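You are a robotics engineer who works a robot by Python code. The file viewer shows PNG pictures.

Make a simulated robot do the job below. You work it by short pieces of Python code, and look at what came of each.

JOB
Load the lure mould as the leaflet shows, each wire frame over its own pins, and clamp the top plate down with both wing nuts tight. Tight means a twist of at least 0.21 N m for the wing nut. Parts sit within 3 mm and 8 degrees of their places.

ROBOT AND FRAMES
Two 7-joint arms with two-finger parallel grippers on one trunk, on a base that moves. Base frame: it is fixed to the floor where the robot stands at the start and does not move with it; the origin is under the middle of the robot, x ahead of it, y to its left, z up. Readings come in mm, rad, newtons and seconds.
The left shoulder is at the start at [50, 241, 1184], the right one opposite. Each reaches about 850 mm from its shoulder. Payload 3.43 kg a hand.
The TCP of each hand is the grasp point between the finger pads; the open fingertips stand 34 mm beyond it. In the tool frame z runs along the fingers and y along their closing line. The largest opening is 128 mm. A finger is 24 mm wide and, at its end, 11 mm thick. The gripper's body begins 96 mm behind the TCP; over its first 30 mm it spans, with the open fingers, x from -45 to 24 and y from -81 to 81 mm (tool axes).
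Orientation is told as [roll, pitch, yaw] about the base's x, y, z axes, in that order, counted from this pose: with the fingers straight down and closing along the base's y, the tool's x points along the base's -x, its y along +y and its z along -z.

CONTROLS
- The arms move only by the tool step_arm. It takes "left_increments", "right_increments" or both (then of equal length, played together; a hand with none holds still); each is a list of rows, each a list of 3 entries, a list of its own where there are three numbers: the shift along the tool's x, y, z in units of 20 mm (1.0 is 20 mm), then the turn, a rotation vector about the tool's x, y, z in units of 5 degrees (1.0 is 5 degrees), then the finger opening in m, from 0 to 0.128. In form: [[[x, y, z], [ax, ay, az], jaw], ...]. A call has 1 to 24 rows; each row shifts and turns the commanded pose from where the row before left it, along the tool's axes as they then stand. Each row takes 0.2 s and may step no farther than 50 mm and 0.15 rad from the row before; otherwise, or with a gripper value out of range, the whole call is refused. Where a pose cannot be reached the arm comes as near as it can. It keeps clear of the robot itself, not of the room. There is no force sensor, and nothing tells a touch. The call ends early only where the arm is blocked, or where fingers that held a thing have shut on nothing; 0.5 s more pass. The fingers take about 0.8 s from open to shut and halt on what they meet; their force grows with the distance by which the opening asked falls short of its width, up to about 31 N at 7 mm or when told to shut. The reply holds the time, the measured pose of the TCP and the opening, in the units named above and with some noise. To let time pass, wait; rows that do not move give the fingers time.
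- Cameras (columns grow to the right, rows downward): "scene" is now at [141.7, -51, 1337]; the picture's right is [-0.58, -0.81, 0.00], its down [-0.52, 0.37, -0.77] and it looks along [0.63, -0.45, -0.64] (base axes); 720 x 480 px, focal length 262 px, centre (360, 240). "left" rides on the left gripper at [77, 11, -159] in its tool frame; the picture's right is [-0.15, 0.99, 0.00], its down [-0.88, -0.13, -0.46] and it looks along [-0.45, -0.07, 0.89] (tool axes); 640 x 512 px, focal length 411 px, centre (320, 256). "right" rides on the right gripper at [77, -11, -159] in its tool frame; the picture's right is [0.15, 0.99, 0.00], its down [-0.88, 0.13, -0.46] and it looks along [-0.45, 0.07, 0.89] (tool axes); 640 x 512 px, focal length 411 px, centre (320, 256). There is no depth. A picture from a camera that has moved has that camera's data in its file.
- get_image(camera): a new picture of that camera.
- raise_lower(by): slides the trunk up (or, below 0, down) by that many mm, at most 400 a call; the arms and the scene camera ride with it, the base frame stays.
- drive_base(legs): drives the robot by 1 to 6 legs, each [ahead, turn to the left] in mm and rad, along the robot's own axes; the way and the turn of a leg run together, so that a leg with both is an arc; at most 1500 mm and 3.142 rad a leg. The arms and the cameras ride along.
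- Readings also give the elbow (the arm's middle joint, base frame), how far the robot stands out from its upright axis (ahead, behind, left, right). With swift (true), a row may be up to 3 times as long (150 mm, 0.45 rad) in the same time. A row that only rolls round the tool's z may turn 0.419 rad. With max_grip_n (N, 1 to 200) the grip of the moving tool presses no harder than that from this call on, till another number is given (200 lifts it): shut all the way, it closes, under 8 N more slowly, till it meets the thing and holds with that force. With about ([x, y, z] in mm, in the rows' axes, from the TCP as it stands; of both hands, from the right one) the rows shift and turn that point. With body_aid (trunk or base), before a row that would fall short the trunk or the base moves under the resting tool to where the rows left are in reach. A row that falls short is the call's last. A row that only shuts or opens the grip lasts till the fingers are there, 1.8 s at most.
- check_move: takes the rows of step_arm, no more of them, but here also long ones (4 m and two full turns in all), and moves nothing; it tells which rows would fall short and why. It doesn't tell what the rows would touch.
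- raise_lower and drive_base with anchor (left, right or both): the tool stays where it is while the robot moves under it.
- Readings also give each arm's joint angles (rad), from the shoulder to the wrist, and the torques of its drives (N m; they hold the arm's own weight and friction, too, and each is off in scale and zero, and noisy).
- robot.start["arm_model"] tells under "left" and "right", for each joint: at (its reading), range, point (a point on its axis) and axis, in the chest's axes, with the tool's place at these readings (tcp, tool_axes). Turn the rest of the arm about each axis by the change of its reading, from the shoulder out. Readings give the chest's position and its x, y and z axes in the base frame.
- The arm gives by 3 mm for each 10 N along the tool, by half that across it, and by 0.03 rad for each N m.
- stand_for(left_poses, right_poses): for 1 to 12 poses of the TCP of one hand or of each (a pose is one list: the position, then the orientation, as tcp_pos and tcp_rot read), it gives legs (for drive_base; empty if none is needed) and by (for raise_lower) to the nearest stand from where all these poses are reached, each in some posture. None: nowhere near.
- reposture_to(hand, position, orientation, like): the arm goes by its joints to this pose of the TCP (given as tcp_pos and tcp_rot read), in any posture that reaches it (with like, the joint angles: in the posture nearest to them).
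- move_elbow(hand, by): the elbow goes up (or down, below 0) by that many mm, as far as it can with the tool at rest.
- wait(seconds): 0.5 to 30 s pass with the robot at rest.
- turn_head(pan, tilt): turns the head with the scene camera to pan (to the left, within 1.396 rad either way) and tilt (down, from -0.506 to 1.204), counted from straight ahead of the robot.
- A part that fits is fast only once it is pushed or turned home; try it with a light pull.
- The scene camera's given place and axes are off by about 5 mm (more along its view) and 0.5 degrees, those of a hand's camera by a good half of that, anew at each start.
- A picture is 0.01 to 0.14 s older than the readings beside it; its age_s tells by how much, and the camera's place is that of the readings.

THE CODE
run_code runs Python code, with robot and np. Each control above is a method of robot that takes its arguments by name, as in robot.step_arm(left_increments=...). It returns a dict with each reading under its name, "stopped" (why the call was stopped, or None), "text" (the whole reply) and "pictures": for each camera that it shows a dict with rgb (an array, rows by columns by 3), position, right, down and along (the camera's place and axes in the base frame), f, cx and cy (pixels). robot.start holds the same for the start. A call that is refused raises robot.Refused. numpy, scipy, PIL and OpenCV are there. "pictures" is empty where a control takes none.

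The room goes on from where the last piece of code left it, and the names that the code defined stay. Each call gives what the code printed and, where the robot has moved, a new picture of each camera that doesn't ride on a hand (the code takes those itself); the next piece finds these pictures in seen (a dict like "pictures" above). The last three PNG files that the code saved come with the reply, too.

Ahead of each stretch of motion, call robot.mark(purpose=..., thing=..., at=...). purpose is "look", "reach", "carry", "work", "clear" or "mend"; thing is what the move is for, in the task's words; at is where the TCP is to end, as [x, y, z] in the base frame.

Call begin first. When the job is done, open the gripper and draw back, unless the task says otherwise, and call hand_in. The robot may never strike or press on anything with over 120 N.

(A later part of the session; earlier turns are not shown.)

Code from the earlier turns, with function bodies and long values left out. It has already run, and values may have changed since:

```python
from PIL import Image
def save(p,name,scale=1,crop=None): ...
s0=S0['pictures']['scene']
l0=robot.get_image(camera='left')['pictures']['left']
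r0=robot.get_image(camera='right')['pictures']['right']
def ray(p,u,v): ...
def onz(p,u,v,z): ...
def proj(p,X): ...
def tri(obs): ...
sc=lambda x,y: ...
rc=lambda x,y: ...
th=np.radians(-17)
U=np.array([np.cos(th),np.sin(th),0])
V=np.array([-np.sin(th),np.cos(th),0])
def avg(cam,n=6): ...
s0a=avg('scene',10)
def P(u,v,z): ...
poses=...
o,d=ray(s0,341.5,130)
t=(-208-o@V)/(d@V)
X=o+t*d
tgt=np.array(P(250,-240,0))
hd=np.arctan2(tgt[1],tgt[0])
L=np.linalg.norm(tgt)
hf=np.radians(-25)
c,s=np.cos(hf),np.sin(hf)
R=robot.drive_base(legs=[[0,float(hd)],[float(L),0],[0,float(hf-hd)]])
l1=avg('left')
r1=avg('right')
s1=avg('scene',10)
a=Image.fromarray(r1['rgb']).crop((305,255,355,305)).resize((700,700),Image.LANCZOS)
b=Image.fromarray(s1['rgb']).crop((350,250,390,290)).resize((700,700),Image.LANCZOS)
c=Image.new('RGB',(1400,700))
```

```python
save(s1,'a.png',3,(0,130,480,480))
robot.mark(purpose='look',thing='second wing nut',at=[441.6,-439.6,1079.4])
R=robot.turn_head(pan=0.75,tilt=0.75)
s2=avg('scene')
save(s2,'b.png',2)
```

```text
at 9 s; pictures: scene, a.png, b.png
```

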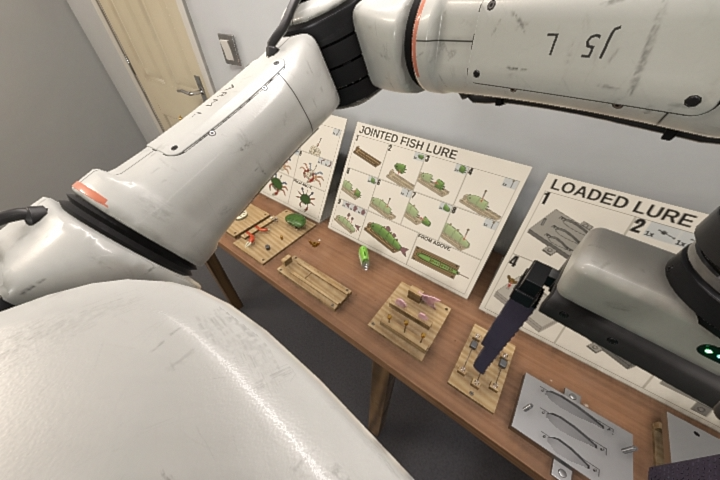

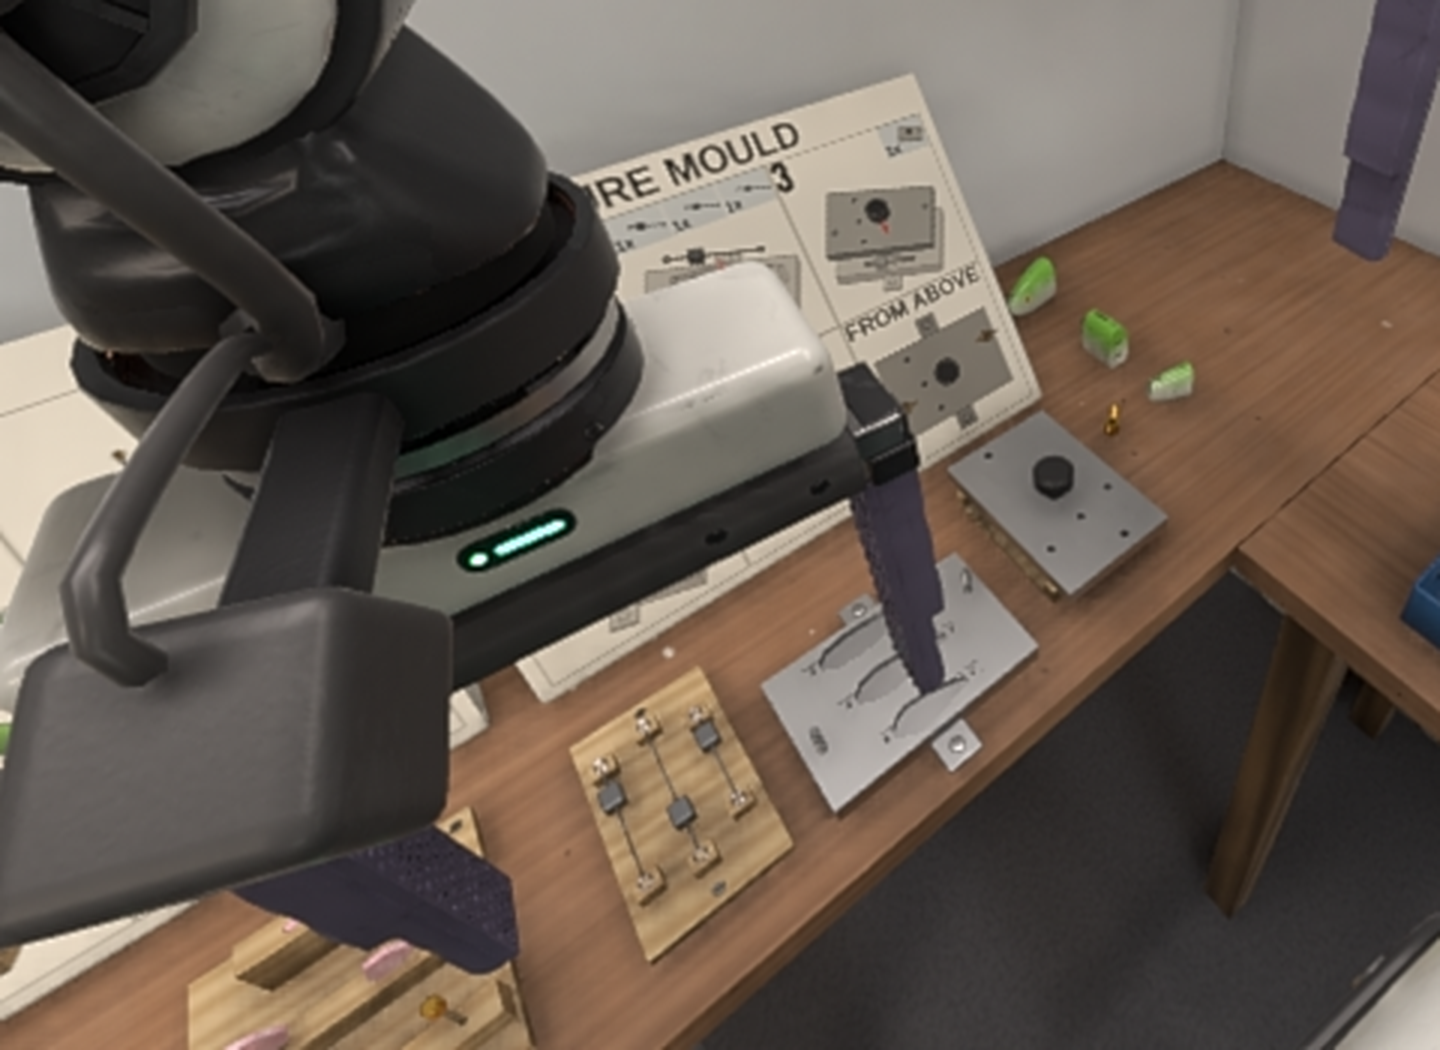

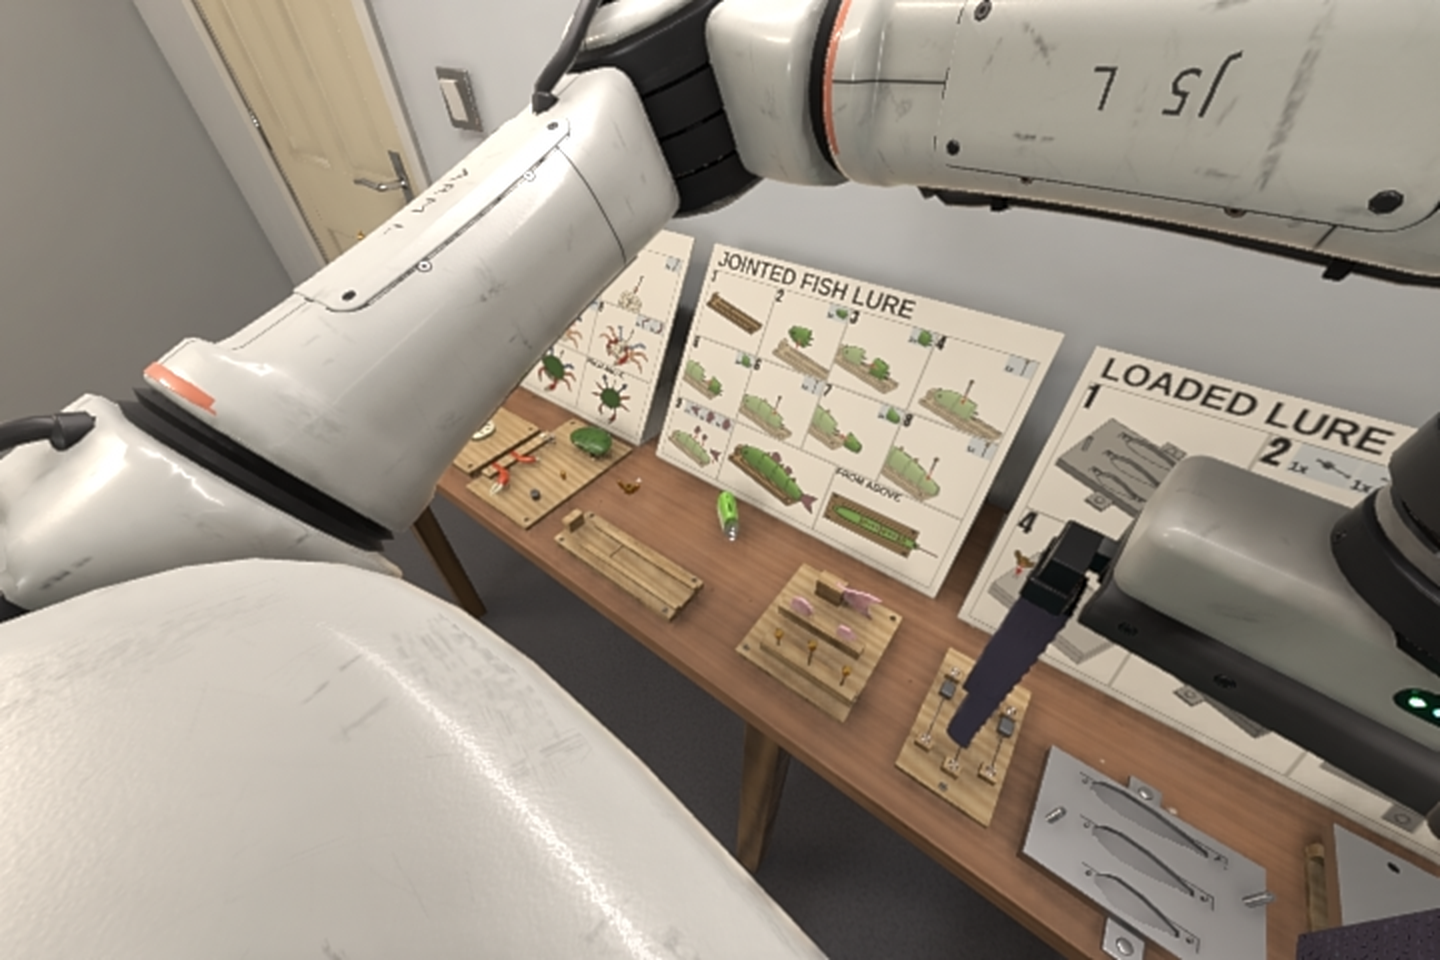

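```python
import cv2
from PIL import ImageDraw
def B(X): X=np.array(X); return np.array([X@U,X@V,X[2]])
def Wd(b): return b[0]*U+b[1]*V+np.array([0,0,b[2]])
print('nut2',B(onz(s2,629/2,488/2,835)))
def ortho(p,z,u0,u1,v0,v1,k=6,grid=10):
    # top view: far is up, left is left
    vv,uu=np.meshgrid(v1-(np.arange(int((v1-v0)*k))+.5)/k,u1-(np.arange(int((u1-u0)*k))+.5)/k)
    X=uu[...,None]*U+vv[...,None]*V+np.array([0,0,z])
    q=proj(p,X.reshape(-1,3)).reshape(uu.shape+(2,)).astype(np.float32)-.5
    im=Image.fromarray(cv2.remap(p['rgb'],q[...,0],q[...,1],cv2.INTER_CUBIC))
    d=ImageDraw.Draw(im)
    if grid:
        for u in range(int(np.ceil(u0/grid)*grid),int(u1),grid):
            d.text((0,(u1-u)*k),str(u),fill=(0,0,255))
            for v in range(int(np.ceil(v0/grid)*grid),int(v1),grid):
                x,y=(v1-v)*k,(u1-u)*k; d.line([x-2,y,x+2,y],fill=(255,0,0)); d.line([x,y-2,x,y+2],fill=(255,0,0))
        for v in range(int(np.ceil(v0/grid)*grid),int(v1),grid): d.text(((v1-v)*k,0),str(v),fill=(0,0,255))
    return im
save(r1,'a.png',8,(465,175,640,310))
save(s2,'b.png',7,(440,310,650,480))
save(s2,'c.png',16,(295,225,335,265))
```

```text
nut2 [731.624 210.323 835.   ]
at 9 s; pictures: a.png, b.png, c.png
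```

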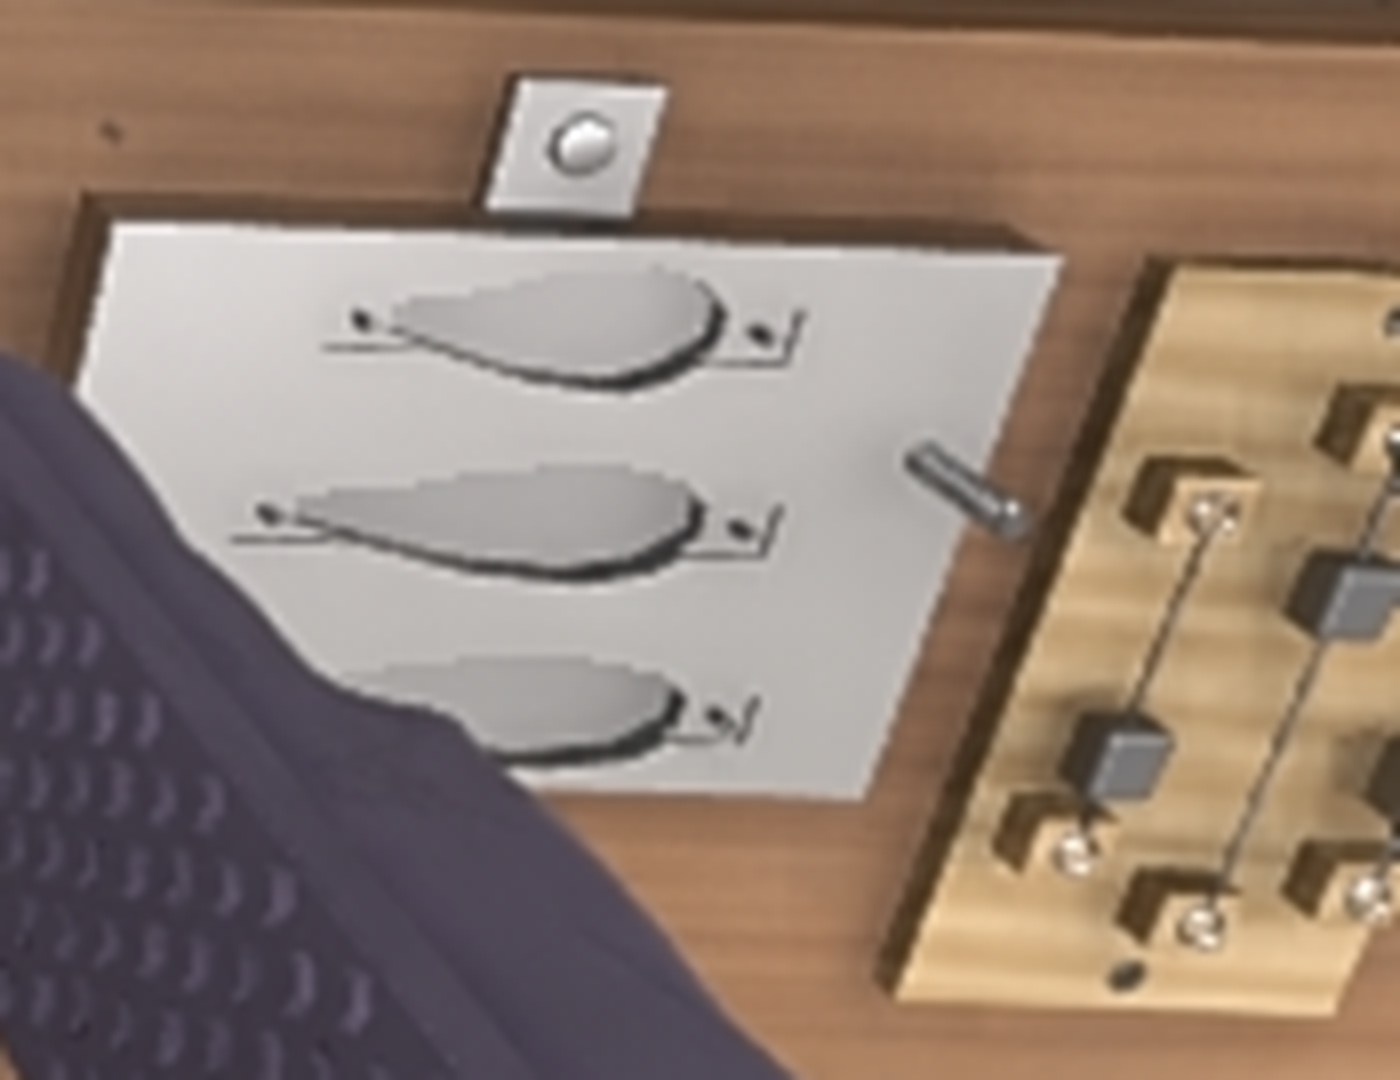

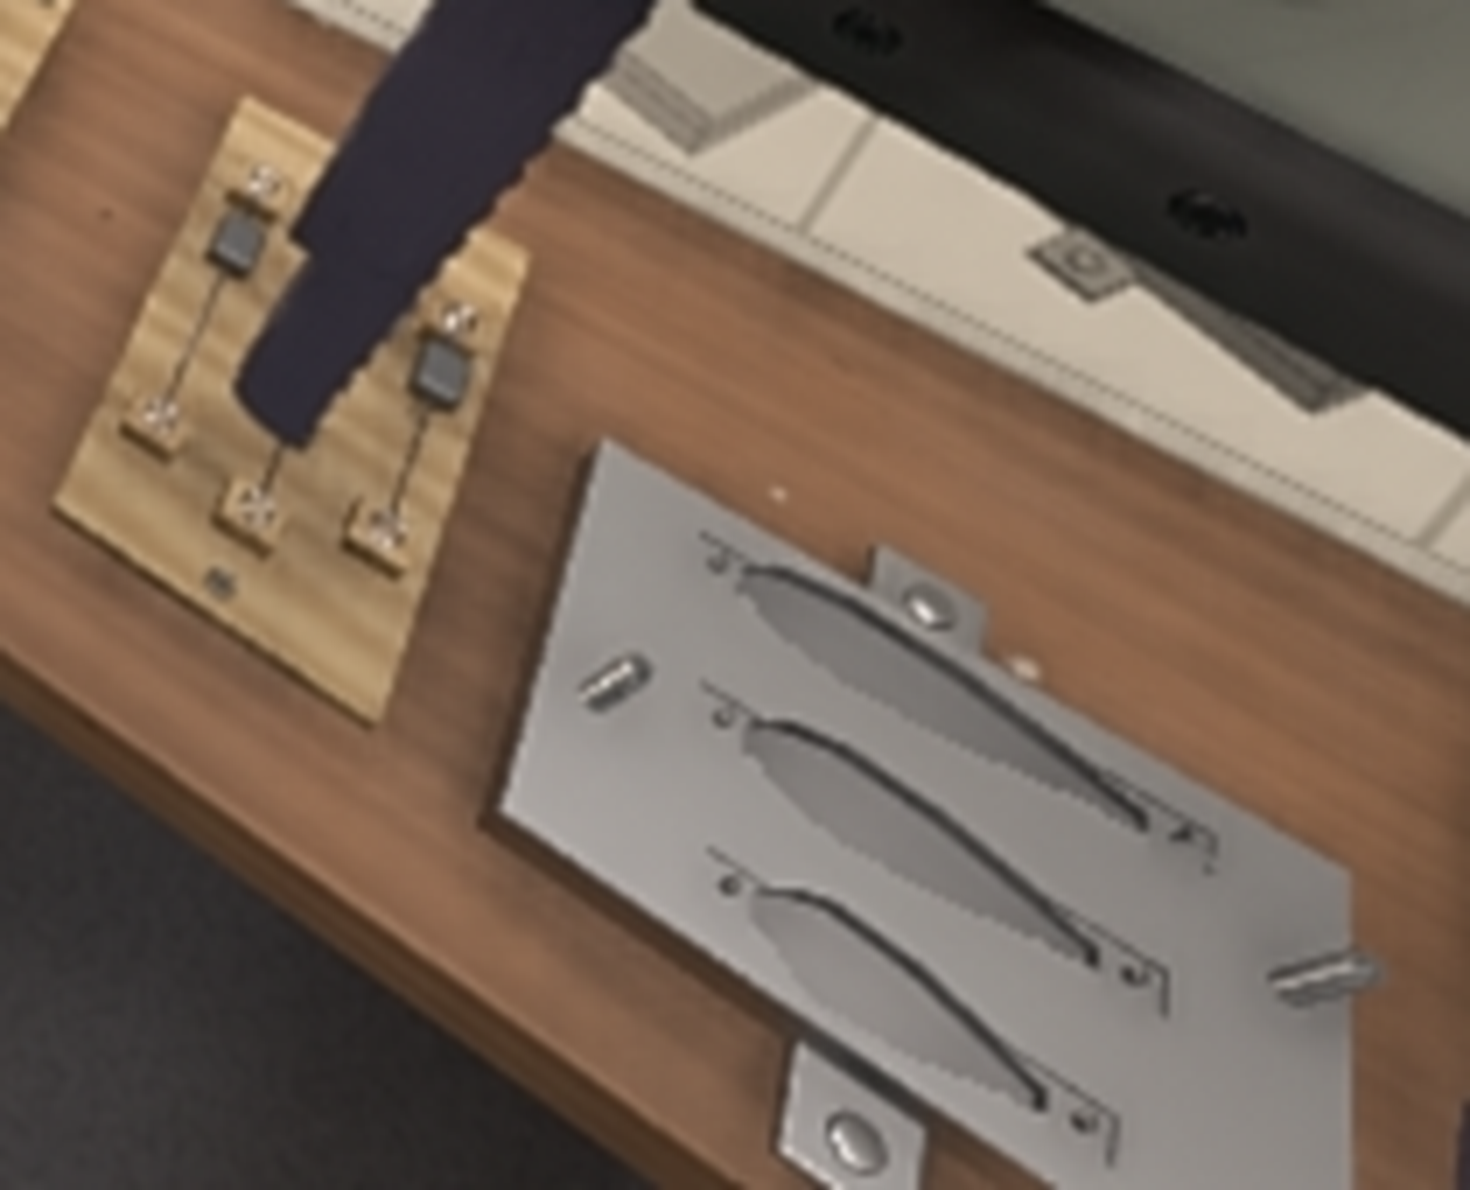

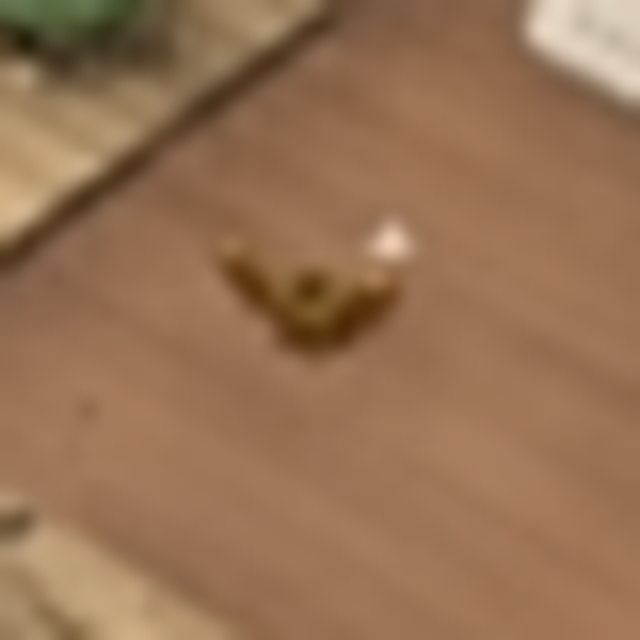

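```python
VIEWS={'l1':l1,'r1':r1,'s2':s2}
OBS={}
def add(view,x0,y0,k,d):
    for n,(x,y) in d.items(): OBS.setdefault(n,{})[view]=(x0+x/k,y0+y/k)
add('l1',180,185,7,dict(mNL=(938,129),mFL=(1094,688),mFR=(220,882),pSn=(684,292),pSt=(284,385),pMn=(793,476),pMt=(321,586),pLn=(895,658),pLt=(355,774),stL=(919,428),stR=(172,780),tabNL=(490,71),tabNR=(341,107),crumb=(873,804),mNLb=(936,98)))
add('l1',325,170,8,dict(bNR=(104,238),bNL=(718,88),bFL=(858,987),bFR=(321,1103),scN=(417,211),scF=(577,1010),eSt=(270,505),eSn=(364,912),eLn=(452,362),eLt=(570,948),eMt=(667,363),eMn=(755,873),wS=(343,818),wL=(494,563),wM=(735,738),spot=(927,609)))
add('r1',465,175,8,dict(mNL=(1065,256),mFL=(862,800),mNR=(113,222),pSn=(760,335),pSt=(361,320),pMn=(740,529),pMt=(268,514),pLn=(716,716),stL=(1012,518),tabNL=(669,87),tabNR=(520,80),bNR=(1178,263),bFL=(1333,1015),bFR=(893,997),scF=(1127,976),eSt=(1214,513),eSn=(1075,853),eLt=(1202,926),eMn=(1370,895),wS=(1131,766),mNLb=(1012,226),mNRb=(84,191)))
add('s2',440,310,7,dict(mNL=(498,808),mFL=(604,436),mFR=(1351,872),pSn=(732,885),pSt=(1085,1118),pMn=(725,716),pMt=(1136,972),pLn=(718,562),pLt=(1186,834),stL=(634,670),stR=(1363,970),crumb=(778,493),bNR=(378,718),bNL=(54,497),bFL=(245,95),bFR=(531,254),scN=(220,582),eSt=(386,528),eSn=(459,318),eLn=(256,505),eMt=(159,417),eMn=(262,182),wS=(445,366),wM=(241,239),spot=(106,213),mNLb=(478,824)))
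for n,o in OBS.items():
    if len(o)>1:
        X,res=tri([(VIEWS[k],*uv) for k,uv in o.items()]); print(n,B(X).round(1),list(o),res)
```

```text
mNL [ 610.2 -319.3  843.4] ['l1', 'r1', 's2'] [array([-6. ,  2.5]), array([ 1.2, -1.6]), array([-3.8, -3.3])]
mFL [ 707.8 -320.8  843.7] ['l1', 'r1', 's2'] [array([-5.7,  2.8]), array([ 1. , -1.2]), array([-3.8, -2.2])]
mFR [ 624.5 -399.8  975. ] ['l1', 's2'] [array([-3.8, -3. ]), array([-2.1, -4.2])]
pSn [ 625.  -363.   843.6] ['l1', 'r1', 's2'] [array([-6.1,  2.5]), array([ 0.9, -1.3]), array([-4.6, -3.5])]
pSt [ 624.4 -426.5  843.4] ['l1', 'r1', 's2'] [array([-6.1,  2.9]), array([ 0.7, -1.4]), array([-5.9, -4.1])]
pMn [ 658.6 -356.2  843.6] ['l1', 'r1', 's2'] [array([-5.9,  2.5]), array([ 0.9, -1.1]), array([-4.4, -2.9])]
pMt [ 658.2 -433.6  843.6] ['l1', 'r1', 's2'] [array([-5.9,  2.7]), array([ 0.6, -1.2]), array([-5.8, -3.7])]
pLn [ 693.6 -349.7  843. ] ['l1', 'r1', 's2'] [array([-5.6,  1.9]), array([ 0.8, -0.8]), array([-3.9, -2.5])]
pLt [ 623.  -385.8  961.6] ['l1', 's2'] [array([-3.1, -2.6]), array([-1.5, -3.4])]
stL [ 644.2 -331.   867.7] ['l1', 'r1', 's2'] [array([-5.8,  2.1]), array([ 0.9, -1.5]), array([-3.8, -3.3])]
stR [ 612.4 -402.3  971.5] ['l1', 's2'] [array([-4.9, -3.1]), array([-3. , -5.1])]
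tabNL [ 591.5 -377.8  823.2] ['l1', 'r1'] [array([0.5, 1.6]), array([ 0.2, -1.4])]
tabNR [ 591.1 -401.6  823.2] ['l1', 'r1'] [array([0.5, 1.6]), array([ 0.2, -1.4])]
crumb [ 668.4 -337.6  920.9] ['l1', 's2'] [array([-0.9, -1.5]), array([-0.1, -1.2])]
mNLb [ 610.1 -319.9  830.3] ['l1', 'r1', 's2'] [array([-5.8,  2.6]), array([ 1.2, -1.5]), array([-3.8, -3.2])]
bNR [ 614.9 -295.   835.6] ['l1', 'r1', 's2'] [array([-5.7,  1.9]), array([ 1.2, -0.6]), array([-3.4, -2.4])]
bNL [ 596.8 -217.5  881.6] ['l1', 's2'] [array([-1.7, -2. ]), array([-0. , -1.6])]
bFL [ 753.4 -217.6  836.2] ['l1', 'r1', 's2'] [array([-5.4,  2.2]), array([ 1.3, -0.7]), array([-2.5, -1.3])]
bFR [ 752.8 -296.8  835.8] ['l1', 'r1', 's2'] [array([-5.4,  1.8]), array([ 1. , -0.5]), array([-3.2, -1.8])]
scN [ 599.8 -253.1  886.9] ['l1', 's2'] [array([-2. , -2.3]), array([-0.2, -2.1])]
scF [ 753.1 -250.4  826.2] ['l1', 'r1'] [array([0.2, 0.6]), array([-0.1, -0.5])]
eSt [ 652.3 -282.6  846.5] ['l1', 'r1', 's2'] [array([-5.9,  2.1]), array([ 1.3, -1. ]), array([-3.2, -2.4])]
eSn [ 715.8 -283.5  846.6] ['l1', 'r1', 's2'] [array([-5.6,  1.9]), array([ 1.1, -0.9]), array([-3.1, -2. ])]
eLn [ 614.2 -253.1  897.8] ['l1', 's2'] [array([-1.7, -2.1]), array([-0.1, -1.8])]
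eLt [ 735.6 -250.   836.8] ['l1', 'r1'] [array([0.2, 0.8]), array([-0.1, -0.7])]
eMt [ 622.2 -229.7  893.4] ['l1', 's2'] [array([-1.6, -2.3]), array([ 0.1, -1.7])]
eMn [ 723.  -229.9  846.5] ['l1', 'r1', 's2'] [array([-5.5,  1.4]), array([ 1.3, -0.5]), array([-2.4, -1.7])]
wS [ 697.4 -283.   851. ] ['l1', 'r1', 's2'] [array([-5.7,  1.6]), array([ 1.2, -0.2]), array([-3.2, -1.9])]
wM [ 665.8 -230.4  905.5] ['l1', 's2'] [array([-0.6, -1. ]), array([ 0.1, -0.7])]
spot [ 669.2 -202.3  879.4] ['l1', 's2'] [array([-0.7, -1.1]), array([ 0.1, -0.7])]
at 9 s; pictures: none, as the robot has not moved
```

```python
from scipy.spatial.transform import Rotation as Rot
R0=np.diag([-1.,1,-1])
def toolR(rpy): return Rot.from_euler('xyz',rpy).as_matrix()@R0
G=robot.get_image(camera='left'); print(G['text'], G['taken'])
for i in range(4):
    p=robot.get_image(camera='left')['pictures']['left']; print(p['position'],p['right'],p['along'],p['f'],p['age_s'])
print(R['text'])
def sheet(items,name,k=10,hw=30,cols=None,marks=None):
    # items: list of (pic,(u,v)[,marks])
    cols=cols or len(items); rows=(len(items)+cols-1)//cols; W=2*hw*k
    S=Image.new('RGB',(W*cols,W*rows))
    for i,it in enumerate(items):
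        p,(u,v)=it[:2]; x0,y0=int(round(u))-hw,int(round(v))-hw
        im=Image.fromarray(p['rgb']).crop((x0,y0,x0+2*hw,y0+2*hw)).resize((W,W),Image.BICUBIC)
        d=ImageDraw.Draw(im)
        for m in (it[2] if len(it)>2 else []):
            x,y=(m[0]-x0)*k,(m[1]-y0)*k; d.line([x-5,y,x+5,y],fill=(255,0,0)); d.line([x,y-5,x,y+5],fill=(255,0,0))
        S.paste(im,(W*(i%cols),W*(i//cols)))
        print(i,'x0,y0 (whole sheet)',x0-2*hw*(i%cols),y0-2*hw*(i//cols),'k',k)
    S.save(name)
items=[]
for h,p in [('left',l1),('right',r1)]:
    T=np.array(R[h+'_tcp_pos']);M=toolR(R[h+'_tcp_rot'])
    print(h,M.T@(p['position']-T),M.T@p['right'],M.T@p['down'],M.T@p['along'])
    for s in (-1,1):
        ms=[proj(p,T+M@np.array([x,s*64,z])) for x in (-12,0,12) for z in (34,20,0)]
        items.append((p,ms[3],ms))
sheet(items,'a.png',k=6,hw=55,cols=2)
```

```text
taken 
[ 374.7 -395.7 1237.9] [ 0.53   0.848 -0.002] [ 0.385 -0.243 -0.89 ] 411.0 0.101
[ 374.7 -395.7 1237.9] [ 0.53   0.848 -0.002] [ 0.385 -0.243 -0.89 ] 411.0 0.101
[ 374.7 -395.7 1237.9] [ 0.53   0.848 -0.002] [ 0.385 -0.243 -0.89 ] 411.0 0.101
[ 374.7 -395.7 1237.9] [ 0.53   0.848 -0.002] [ 0.385 -0.243 -0.89 ] 411.0 0.101
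clock: 8.7
left_tcp_pos: [441.9, -439.3, 1079.3]
left_tcp_rot: [-0.002, 0.001, -0.412]
left_opening: 128.0
left_joint angles: [1.927, 0.192, -1.456, 1.908, -1.182, 1.62, -1.395]
left_joint torques: [10.34, 1.3, 5.95, -1.76, 0.01, -0.03, 0.0]
left_elbow: [594.0, -178.6, 1292.7]
right_tcp_pos: [303.3, -791.9, 1167.2]
right_tcp_rot: [-0.002, 0.0, -0.414]
right_opening: 128.2
right_joint angles: [-0.052, 1.909, 0.581, 1.93, -1.044, 1.906, -2.581]
right_joint torques: [5.87, 9.28, 4.9, -2.14, -0.04, -0.01, -0.02]
right_elbow: [25.1, -812.5, 1293.2]
trunk travel left (down, up): [-355.0, 46.0]
robot x, y, heading: [172.0, -298.5, -0.413]
stands out: [401.0, 280.0, 335.0, 600.0]
chest position: [170.6, -299.2, 1183.7]
chest axes: [[0.9153, -0.4028, 0.0], [0.4028, 0.9153, 0.0], [0.0, 0.0, 1.0]]
head pan, tilt: [0.75, 0.75]
left [  79.349   12.33  -158.546] [-0.147  0.989 -0.   ] [-0.88  -0.131 -0.456] [-0.451 -0.067  0.89 ]
right [  77.243  -11.213 -159.578] [0.147 0.989 0.   ] [-0.88   0.131 -0.457] [-0.452  0.067  0.889]
0 x0,y0 (whole sheet) 141 186 k 6
1 x0,y0 (whole sheet) 282 151 k 6
2 x0,y0 (whole sheet) 137 36 k 6
3 x0,y0 (whole sheet) 277 70 k 6
at 9 s; pictures: a.png
```

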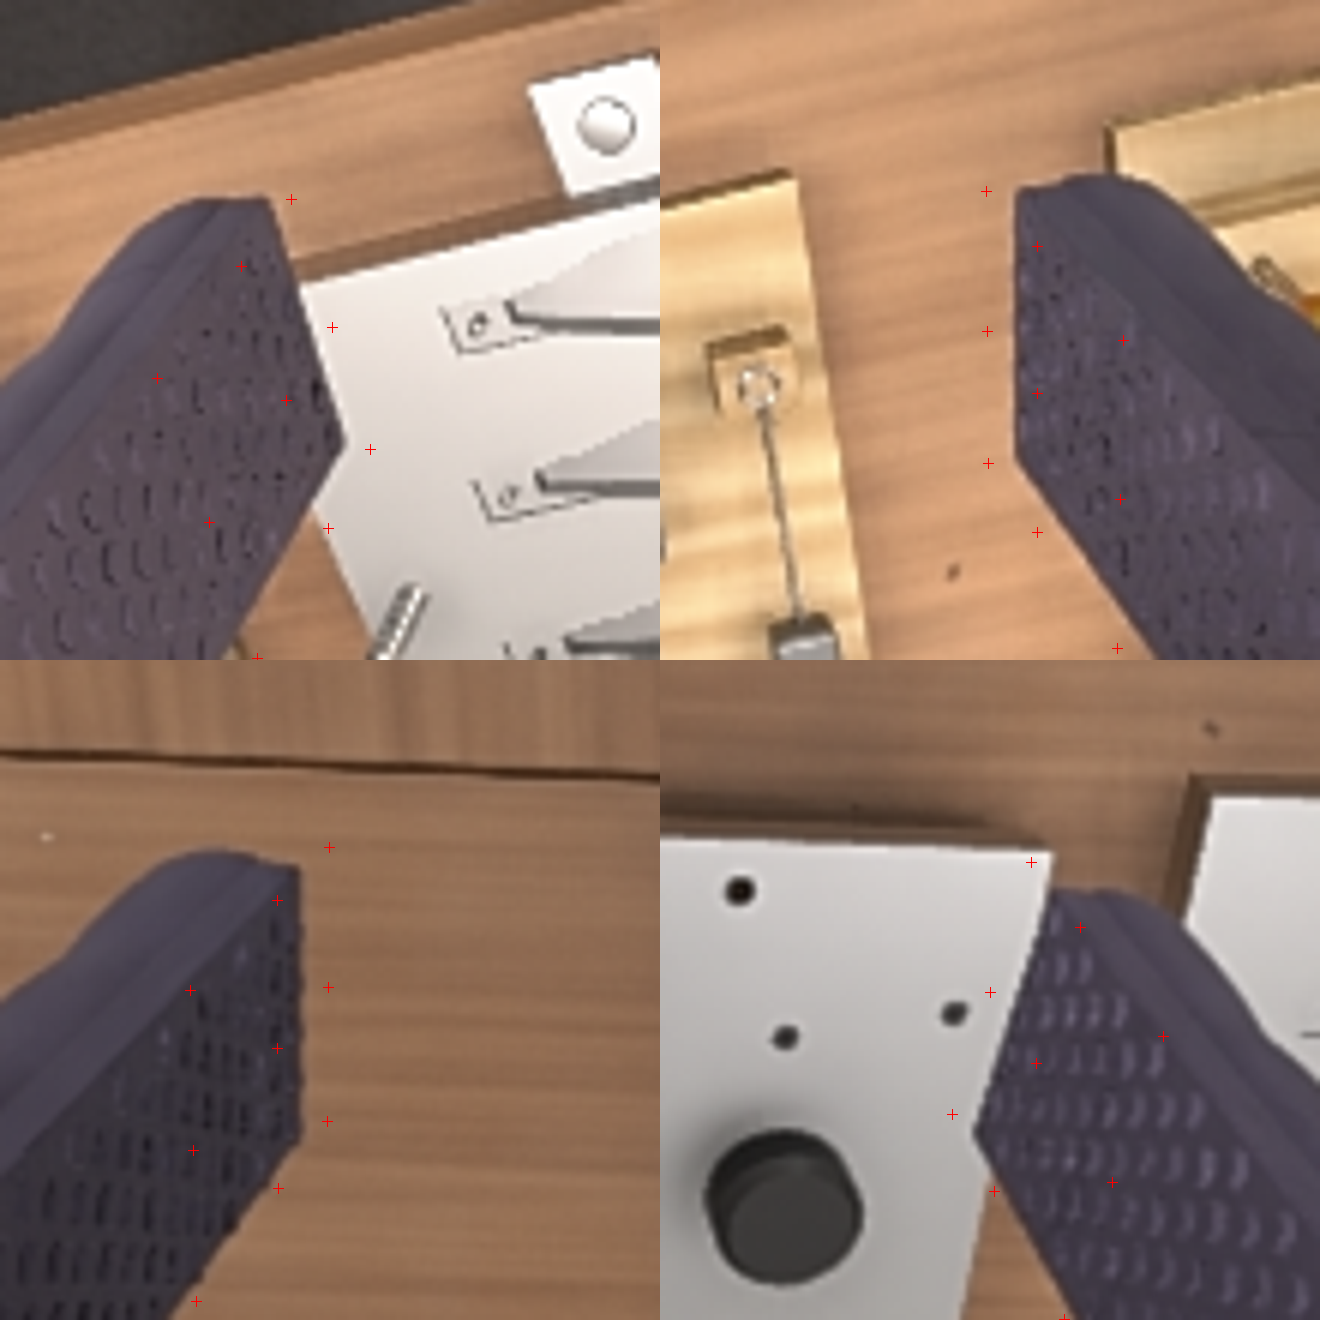

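```python
St=robot.start
for h,p,RR in [('left',l0,St),('right',r0,St),('left',l1,R),('right',r1,R),('left',robot.get_image(camera='left')['pictures']['left'],R),('right',robot.get_image(camera='right')['pictures']['right'],R)]:
    T=np.array(RR[h+'_tcp_pos']);M=toolR(RR[h+'_tcp_rot'])
    print(h,p['position'],M.T@(p['position']-T))
print(repr(R['left_tcp_pos']),list(R['left_tcp_rot']),list(R['left_joint angles']),list(l1['right']))
AM=St['arm_model']
def fk(h,q,RR=None):
    m=AM[h];Rm=np.eye(3);t=np.zeros(3);pts=[];axs=[]
    for i in range(7):
        a=Rm@np.array(m['axis'][i]);a/=np.linalg.norm(a);p=Rm@np.array(m['point'][i])+t
        pts.append(p);axs.append(a)
        Ri=Rot.from_rotvec(a*(q[i]-m['at'][i])).as_matrix()
        Rm=Ri@Rm;t=Ri@(t-p)+p
    T=Rm@np.array(m['tcp'])+t;M=Rm@np.array(m['tool_axes']).T
    pts=np.array(pts);axs=np.array(axs)
    if RR is not None:
        C=np.array(RR['chest axes']).T;c=np.array(RR['chest position'])
        return C@T+c,C@M,pts@C.T+c,axs@C.T
    return T,M,pts,axs
for h in ('left','right'):
    T,M,_,_=fk(h,R[h+'_joint angles'],R);print(h,T,R[h+'_tcp_pos'])
```

```text
left [ 228.6   -5.3 1238.5] [  77.22    12.455 -158.761]
right [ 241.4 -406.6 1327.7] [  76.339  -11.421 -160.554]
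left [ 374.4 -396.  1237.9] [  79.349   12.33  -158.546]
right [ 228.2 -770.8 1326.8] [  77.243  -11.213 -159.578]
left [ 374.7 -395.7 1237.9] [  79.195   12.725 -158.547]
right [ 228.6 -770.6 1326.9] [  76.958  -10.869 -159.679]
[441.9, -439.3, 1079.3] [-0.002, 0.001, -0.412] [1.927, 0.192, -1.456, 1.908, -1.182, 1.62, -1.395] [np.float64(0.5307), np.float64(0.8475), np.float64(-0.0021)]
left [ 442.123 -437.803 1080.038] [441.9, -439.3, 1079.3]
right [ 302.91  -790.446 1167.515] [303.3, -791.9, 1167.2]
at 9 s; pictures: none, as the robot has not moved
```

```python
ST={'R':R}; JAW={'left':0.128,'right':0.128}; LOG=[]
CMD={h:[np.array(R[h+'_tcp_pos'],float),toolR(R[h+'_tcp_rot'])] for h in ('left','right')}
def Mb(yaw_b,roll=0,pitch=0): return Rot.from_euler('xyz',[np.radians(roll),np.radians(pitch),th+np.radians(yaw_b)]).as_matrix()@R0
def rows_from(h,poses,jaws):
    T,M=CMD[h];rows=[]
    for (T2,M2),j in zip(poses,jaws):
        rows.append([[float(x) for x in M.T@(T2-T)/20],[float(x) for x in np.degrees(Rot.from_matrix(M.T@M2).as_rotvec())/5],float(j)])
        T,M=T2,M2
    return rows
def prof(n):
    t=(np.arange(n)+.5); w=np.minimum(np.minimum(t+.3,n-t+.3),max(2.,n/4)); return np.cumsum(w)/w.sum()
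def plan(h,b,M2=None,jaw=None,via=None,step=30,astep=0.12,n=None,dyaw=None,rs=(0,1),js=(0,.8)):
    # b: target in bench coords; via: Bezier control points (bench coords)
    T,M=CMD[h];T2=Wd(b);M2=M if M2 is None else M2
    cps=[T]+[Wd(v) for v in (via or [])]+[T2]
    from scipy.special import comb
    tt=np.linspace(0,1,400);k=len(cps)-1
    C=sum(comb(k,i)*(tt**i*(1-tt)**(k-i))[:,None]*cps[i] for i in range(k+1))
    sl=np.r_[0,np.cumsum(np.linalg.norm(np.diff(C,axis=0),axis=1))]
    Rz=np.eye(3) if dyaw is None else Rot.from_euler('z',np.radians(dyaw)).as_matrix()
    rv=Rot.from_matrix(M2@(Rz@M).T).as_rotvec()
    ang=np.linalg.norm(rv)+abs(np.radians(dyaw or 0))
    if n is None:
        n=1
        while True:
            m=np.diff(np.r_[0,prof(n)]).max()
            if m*sl[-1]<=step and m*ang/(rs[1]-rs[0])<=astep: break
            n+=1
    j0=JAW[h];j1=j0 if jaw is None else jaw
    poses=[];jaws=[]
    for s in prof(n):
        X=np.array([np.interp(s*sl[-1],sl,C[:,i]) for i in range(3)]) if sl[-1]>1e-6 else T2
        r=np.clip((s-rs[0])/(rs[1]-rs[0]),0,1)
        poses.append((X,Rot.from_rotvec(rv*r).as_matrix()@Rot.from_euler('z',np.radians(dyaw or 0)*r).as_matrix()@M))
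        jaws.append(j0+(j1-j0)*np.clip((s-js[0])/(js[1]-js[0]),0,1))
    return poses,jaws
def yawb(M): return np.degrees(Rot.from_matrix(Rot.from_euler('z',-th).as_matrix()@M@R0).as_euler('xyz'))
def status(h):
    r=ST['R'];T=np.array(r[h+'_tcp_pos']);M=toolR(r[h+'_tcp_rot'])
    print(h,'t',r['clock'],'meas',B(T).round(1),yawb(M).round(2),'cmd',B(CMD[h][0]).round(1),yawb(CMD[h][1]).round(2),'fk',B(fk(h,r[h+'_joint angles'],r)[0]).round(1),'jaw',r[h+'_opening'],'stop',r['stopped'])
    print('   q',r[h+'_joint angles'],'tau',r[h+'_joint torques'],'elbow',B(r[h+'_elbow']).round(0),'chest z',r['chest position'][2])
def run(h,poses,jaws,quiet=False,**kw):
    for i in range(0,len(poses),24):
        ps,js=poses[i:i+24],jaws[i:i+24]
        r=robot.step_arm(**{h+'_increments':rows_from(h,ps,js)},**kw)
        ST['R']=r;CMD[h]=[ps[-1][0].copy(),ps[-1][1].copy()];JAW[h]=js[-1]
        LOG.append((h,CMD[h][0].copy(),CMD[h][1].copy(),{k:v for k,v in r.items() if k!='pictures'}))
        if r['stopped']: print('STOPPED',r['text']);break
    if not quiet: status(h)
    return r
def check(h,poses,jaws):
    print(robot.check_move(**{h+'_increments':rows_from(h,poses,jaws)})['text'])
def snap(name,h,n=6):
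    p=avg(h,n);p['cam']=h
    if h!='scene':
        r=ST['R'];p['T']=np.array(r[h+'_tcp_pos']);p['M']=toolR(r[h+'_tcp_rot']);p['cmd']=[x.copy() for x in CMD[h]];p['jaw']=r[h+'_opening'];p['fk']=fk(h,r[h+'_joint angles'],r)[:2]
    VIEWS[name]=p;return p
for h,p in [('left',l1),('right',r1)]:
    p['cam']=h;p['T']=np.array(R[h+'_tcp_pos']);p['M']=toolR(R[h+'_tcp_rot']);p['jaw']=128.;p['cmd']=[x.copy() for x in CMD[h]];p['fk']=fk(h,R[h+'_joint angles'],R)[:2]
s2['cam']='scene';s1['cam']='scene'
def mark(pu,thing,b): robot.mark(purpose=pu,thing=thing,at=[float(x) for x in Wd(b)])
# reach test of the whole left-hand programme
pp=[(Wd([700,-230,945]),Mb(0)),(Wd([700,-230,882]),Mb(0)),(Wd([680,-300,930]),Mb(45)),(Wd([658,-379,880]),Mb(90)),(Wd([625,-382,880]),Mb(90)),(Wd([644,-331,900]),Mb(0)),(Wd([731,210,870]),Mb(90))]
check('left',pp,[.02]*len(pp))
mark('reach','medium wire frame',[700,-230,882])
run('left',*plan('left',[692,-232,945],Mb(0),0.05,via=[[670,-240,1030]]))
print(ST['R']['pictures'].keys())
l2=snap('l2','left');save(l2,'a.png',2)
```

```text
every row is in reach
left t 10.9 meas [ 691.4 -232.1  946. ] [-0.23 -0.06 -0.13] cmd [ 692. -232.  945.] [-0.  0.  0.] fk [ 691.2 -231.7  944.8] jaw 50.1 stop None
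   q [1.669, 0.394, -1.695, 1.723, -1.496, 1.47, -1.707] tau [12.27, 0.66, 6.4, -0.52, -0.07, -0.17, -0.01] elbow [ 635.   62. 1207.] chest z 1182.5
dict_keys([])
at 11 s; pictures: scene, a.png
```

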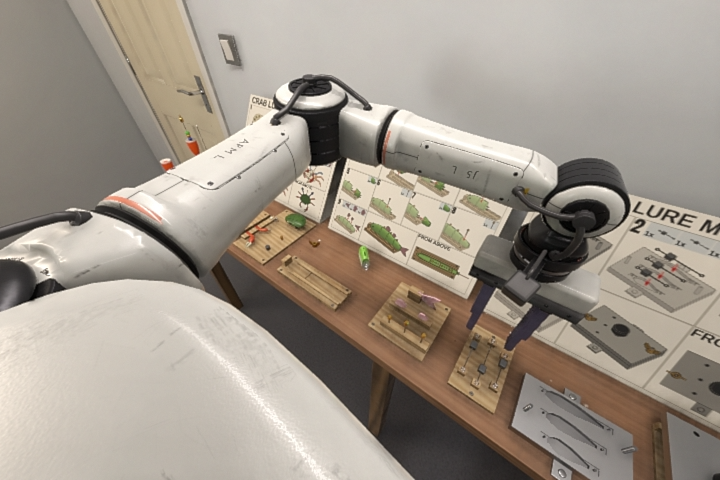

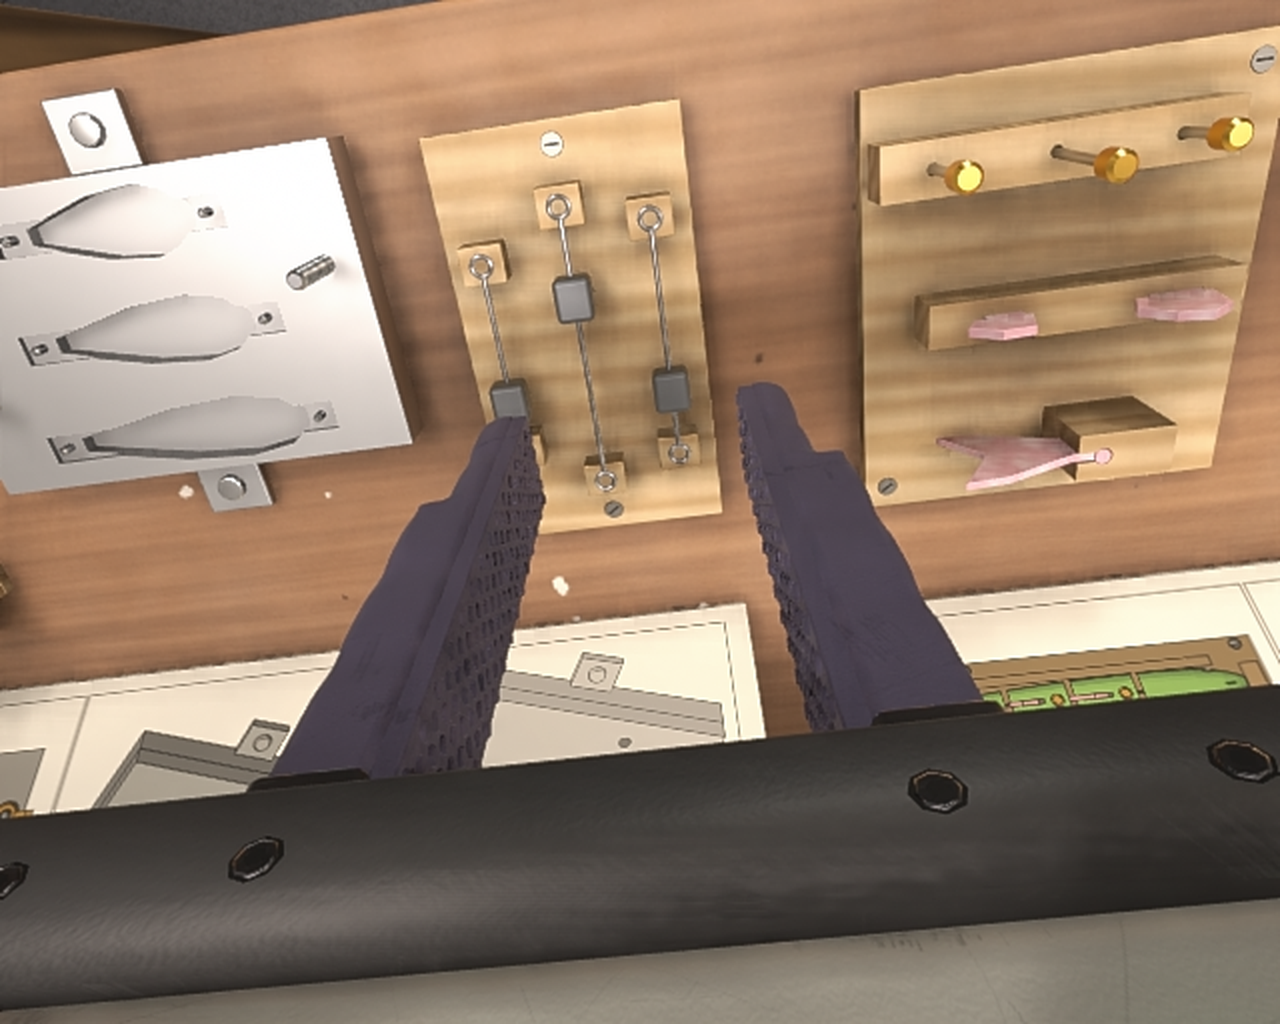

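```python
s3=snap('s3','scene',10);r2=snap('r2','right')
save(s3,'a.png',8,(570,200,720,420))
save(l2,'b.png',6,(0,35,220,265))
save(l2,'c.png',6,(200,40,410,275))
```

```text
at 11 s; pictures: a.png, b.png, c.png
```

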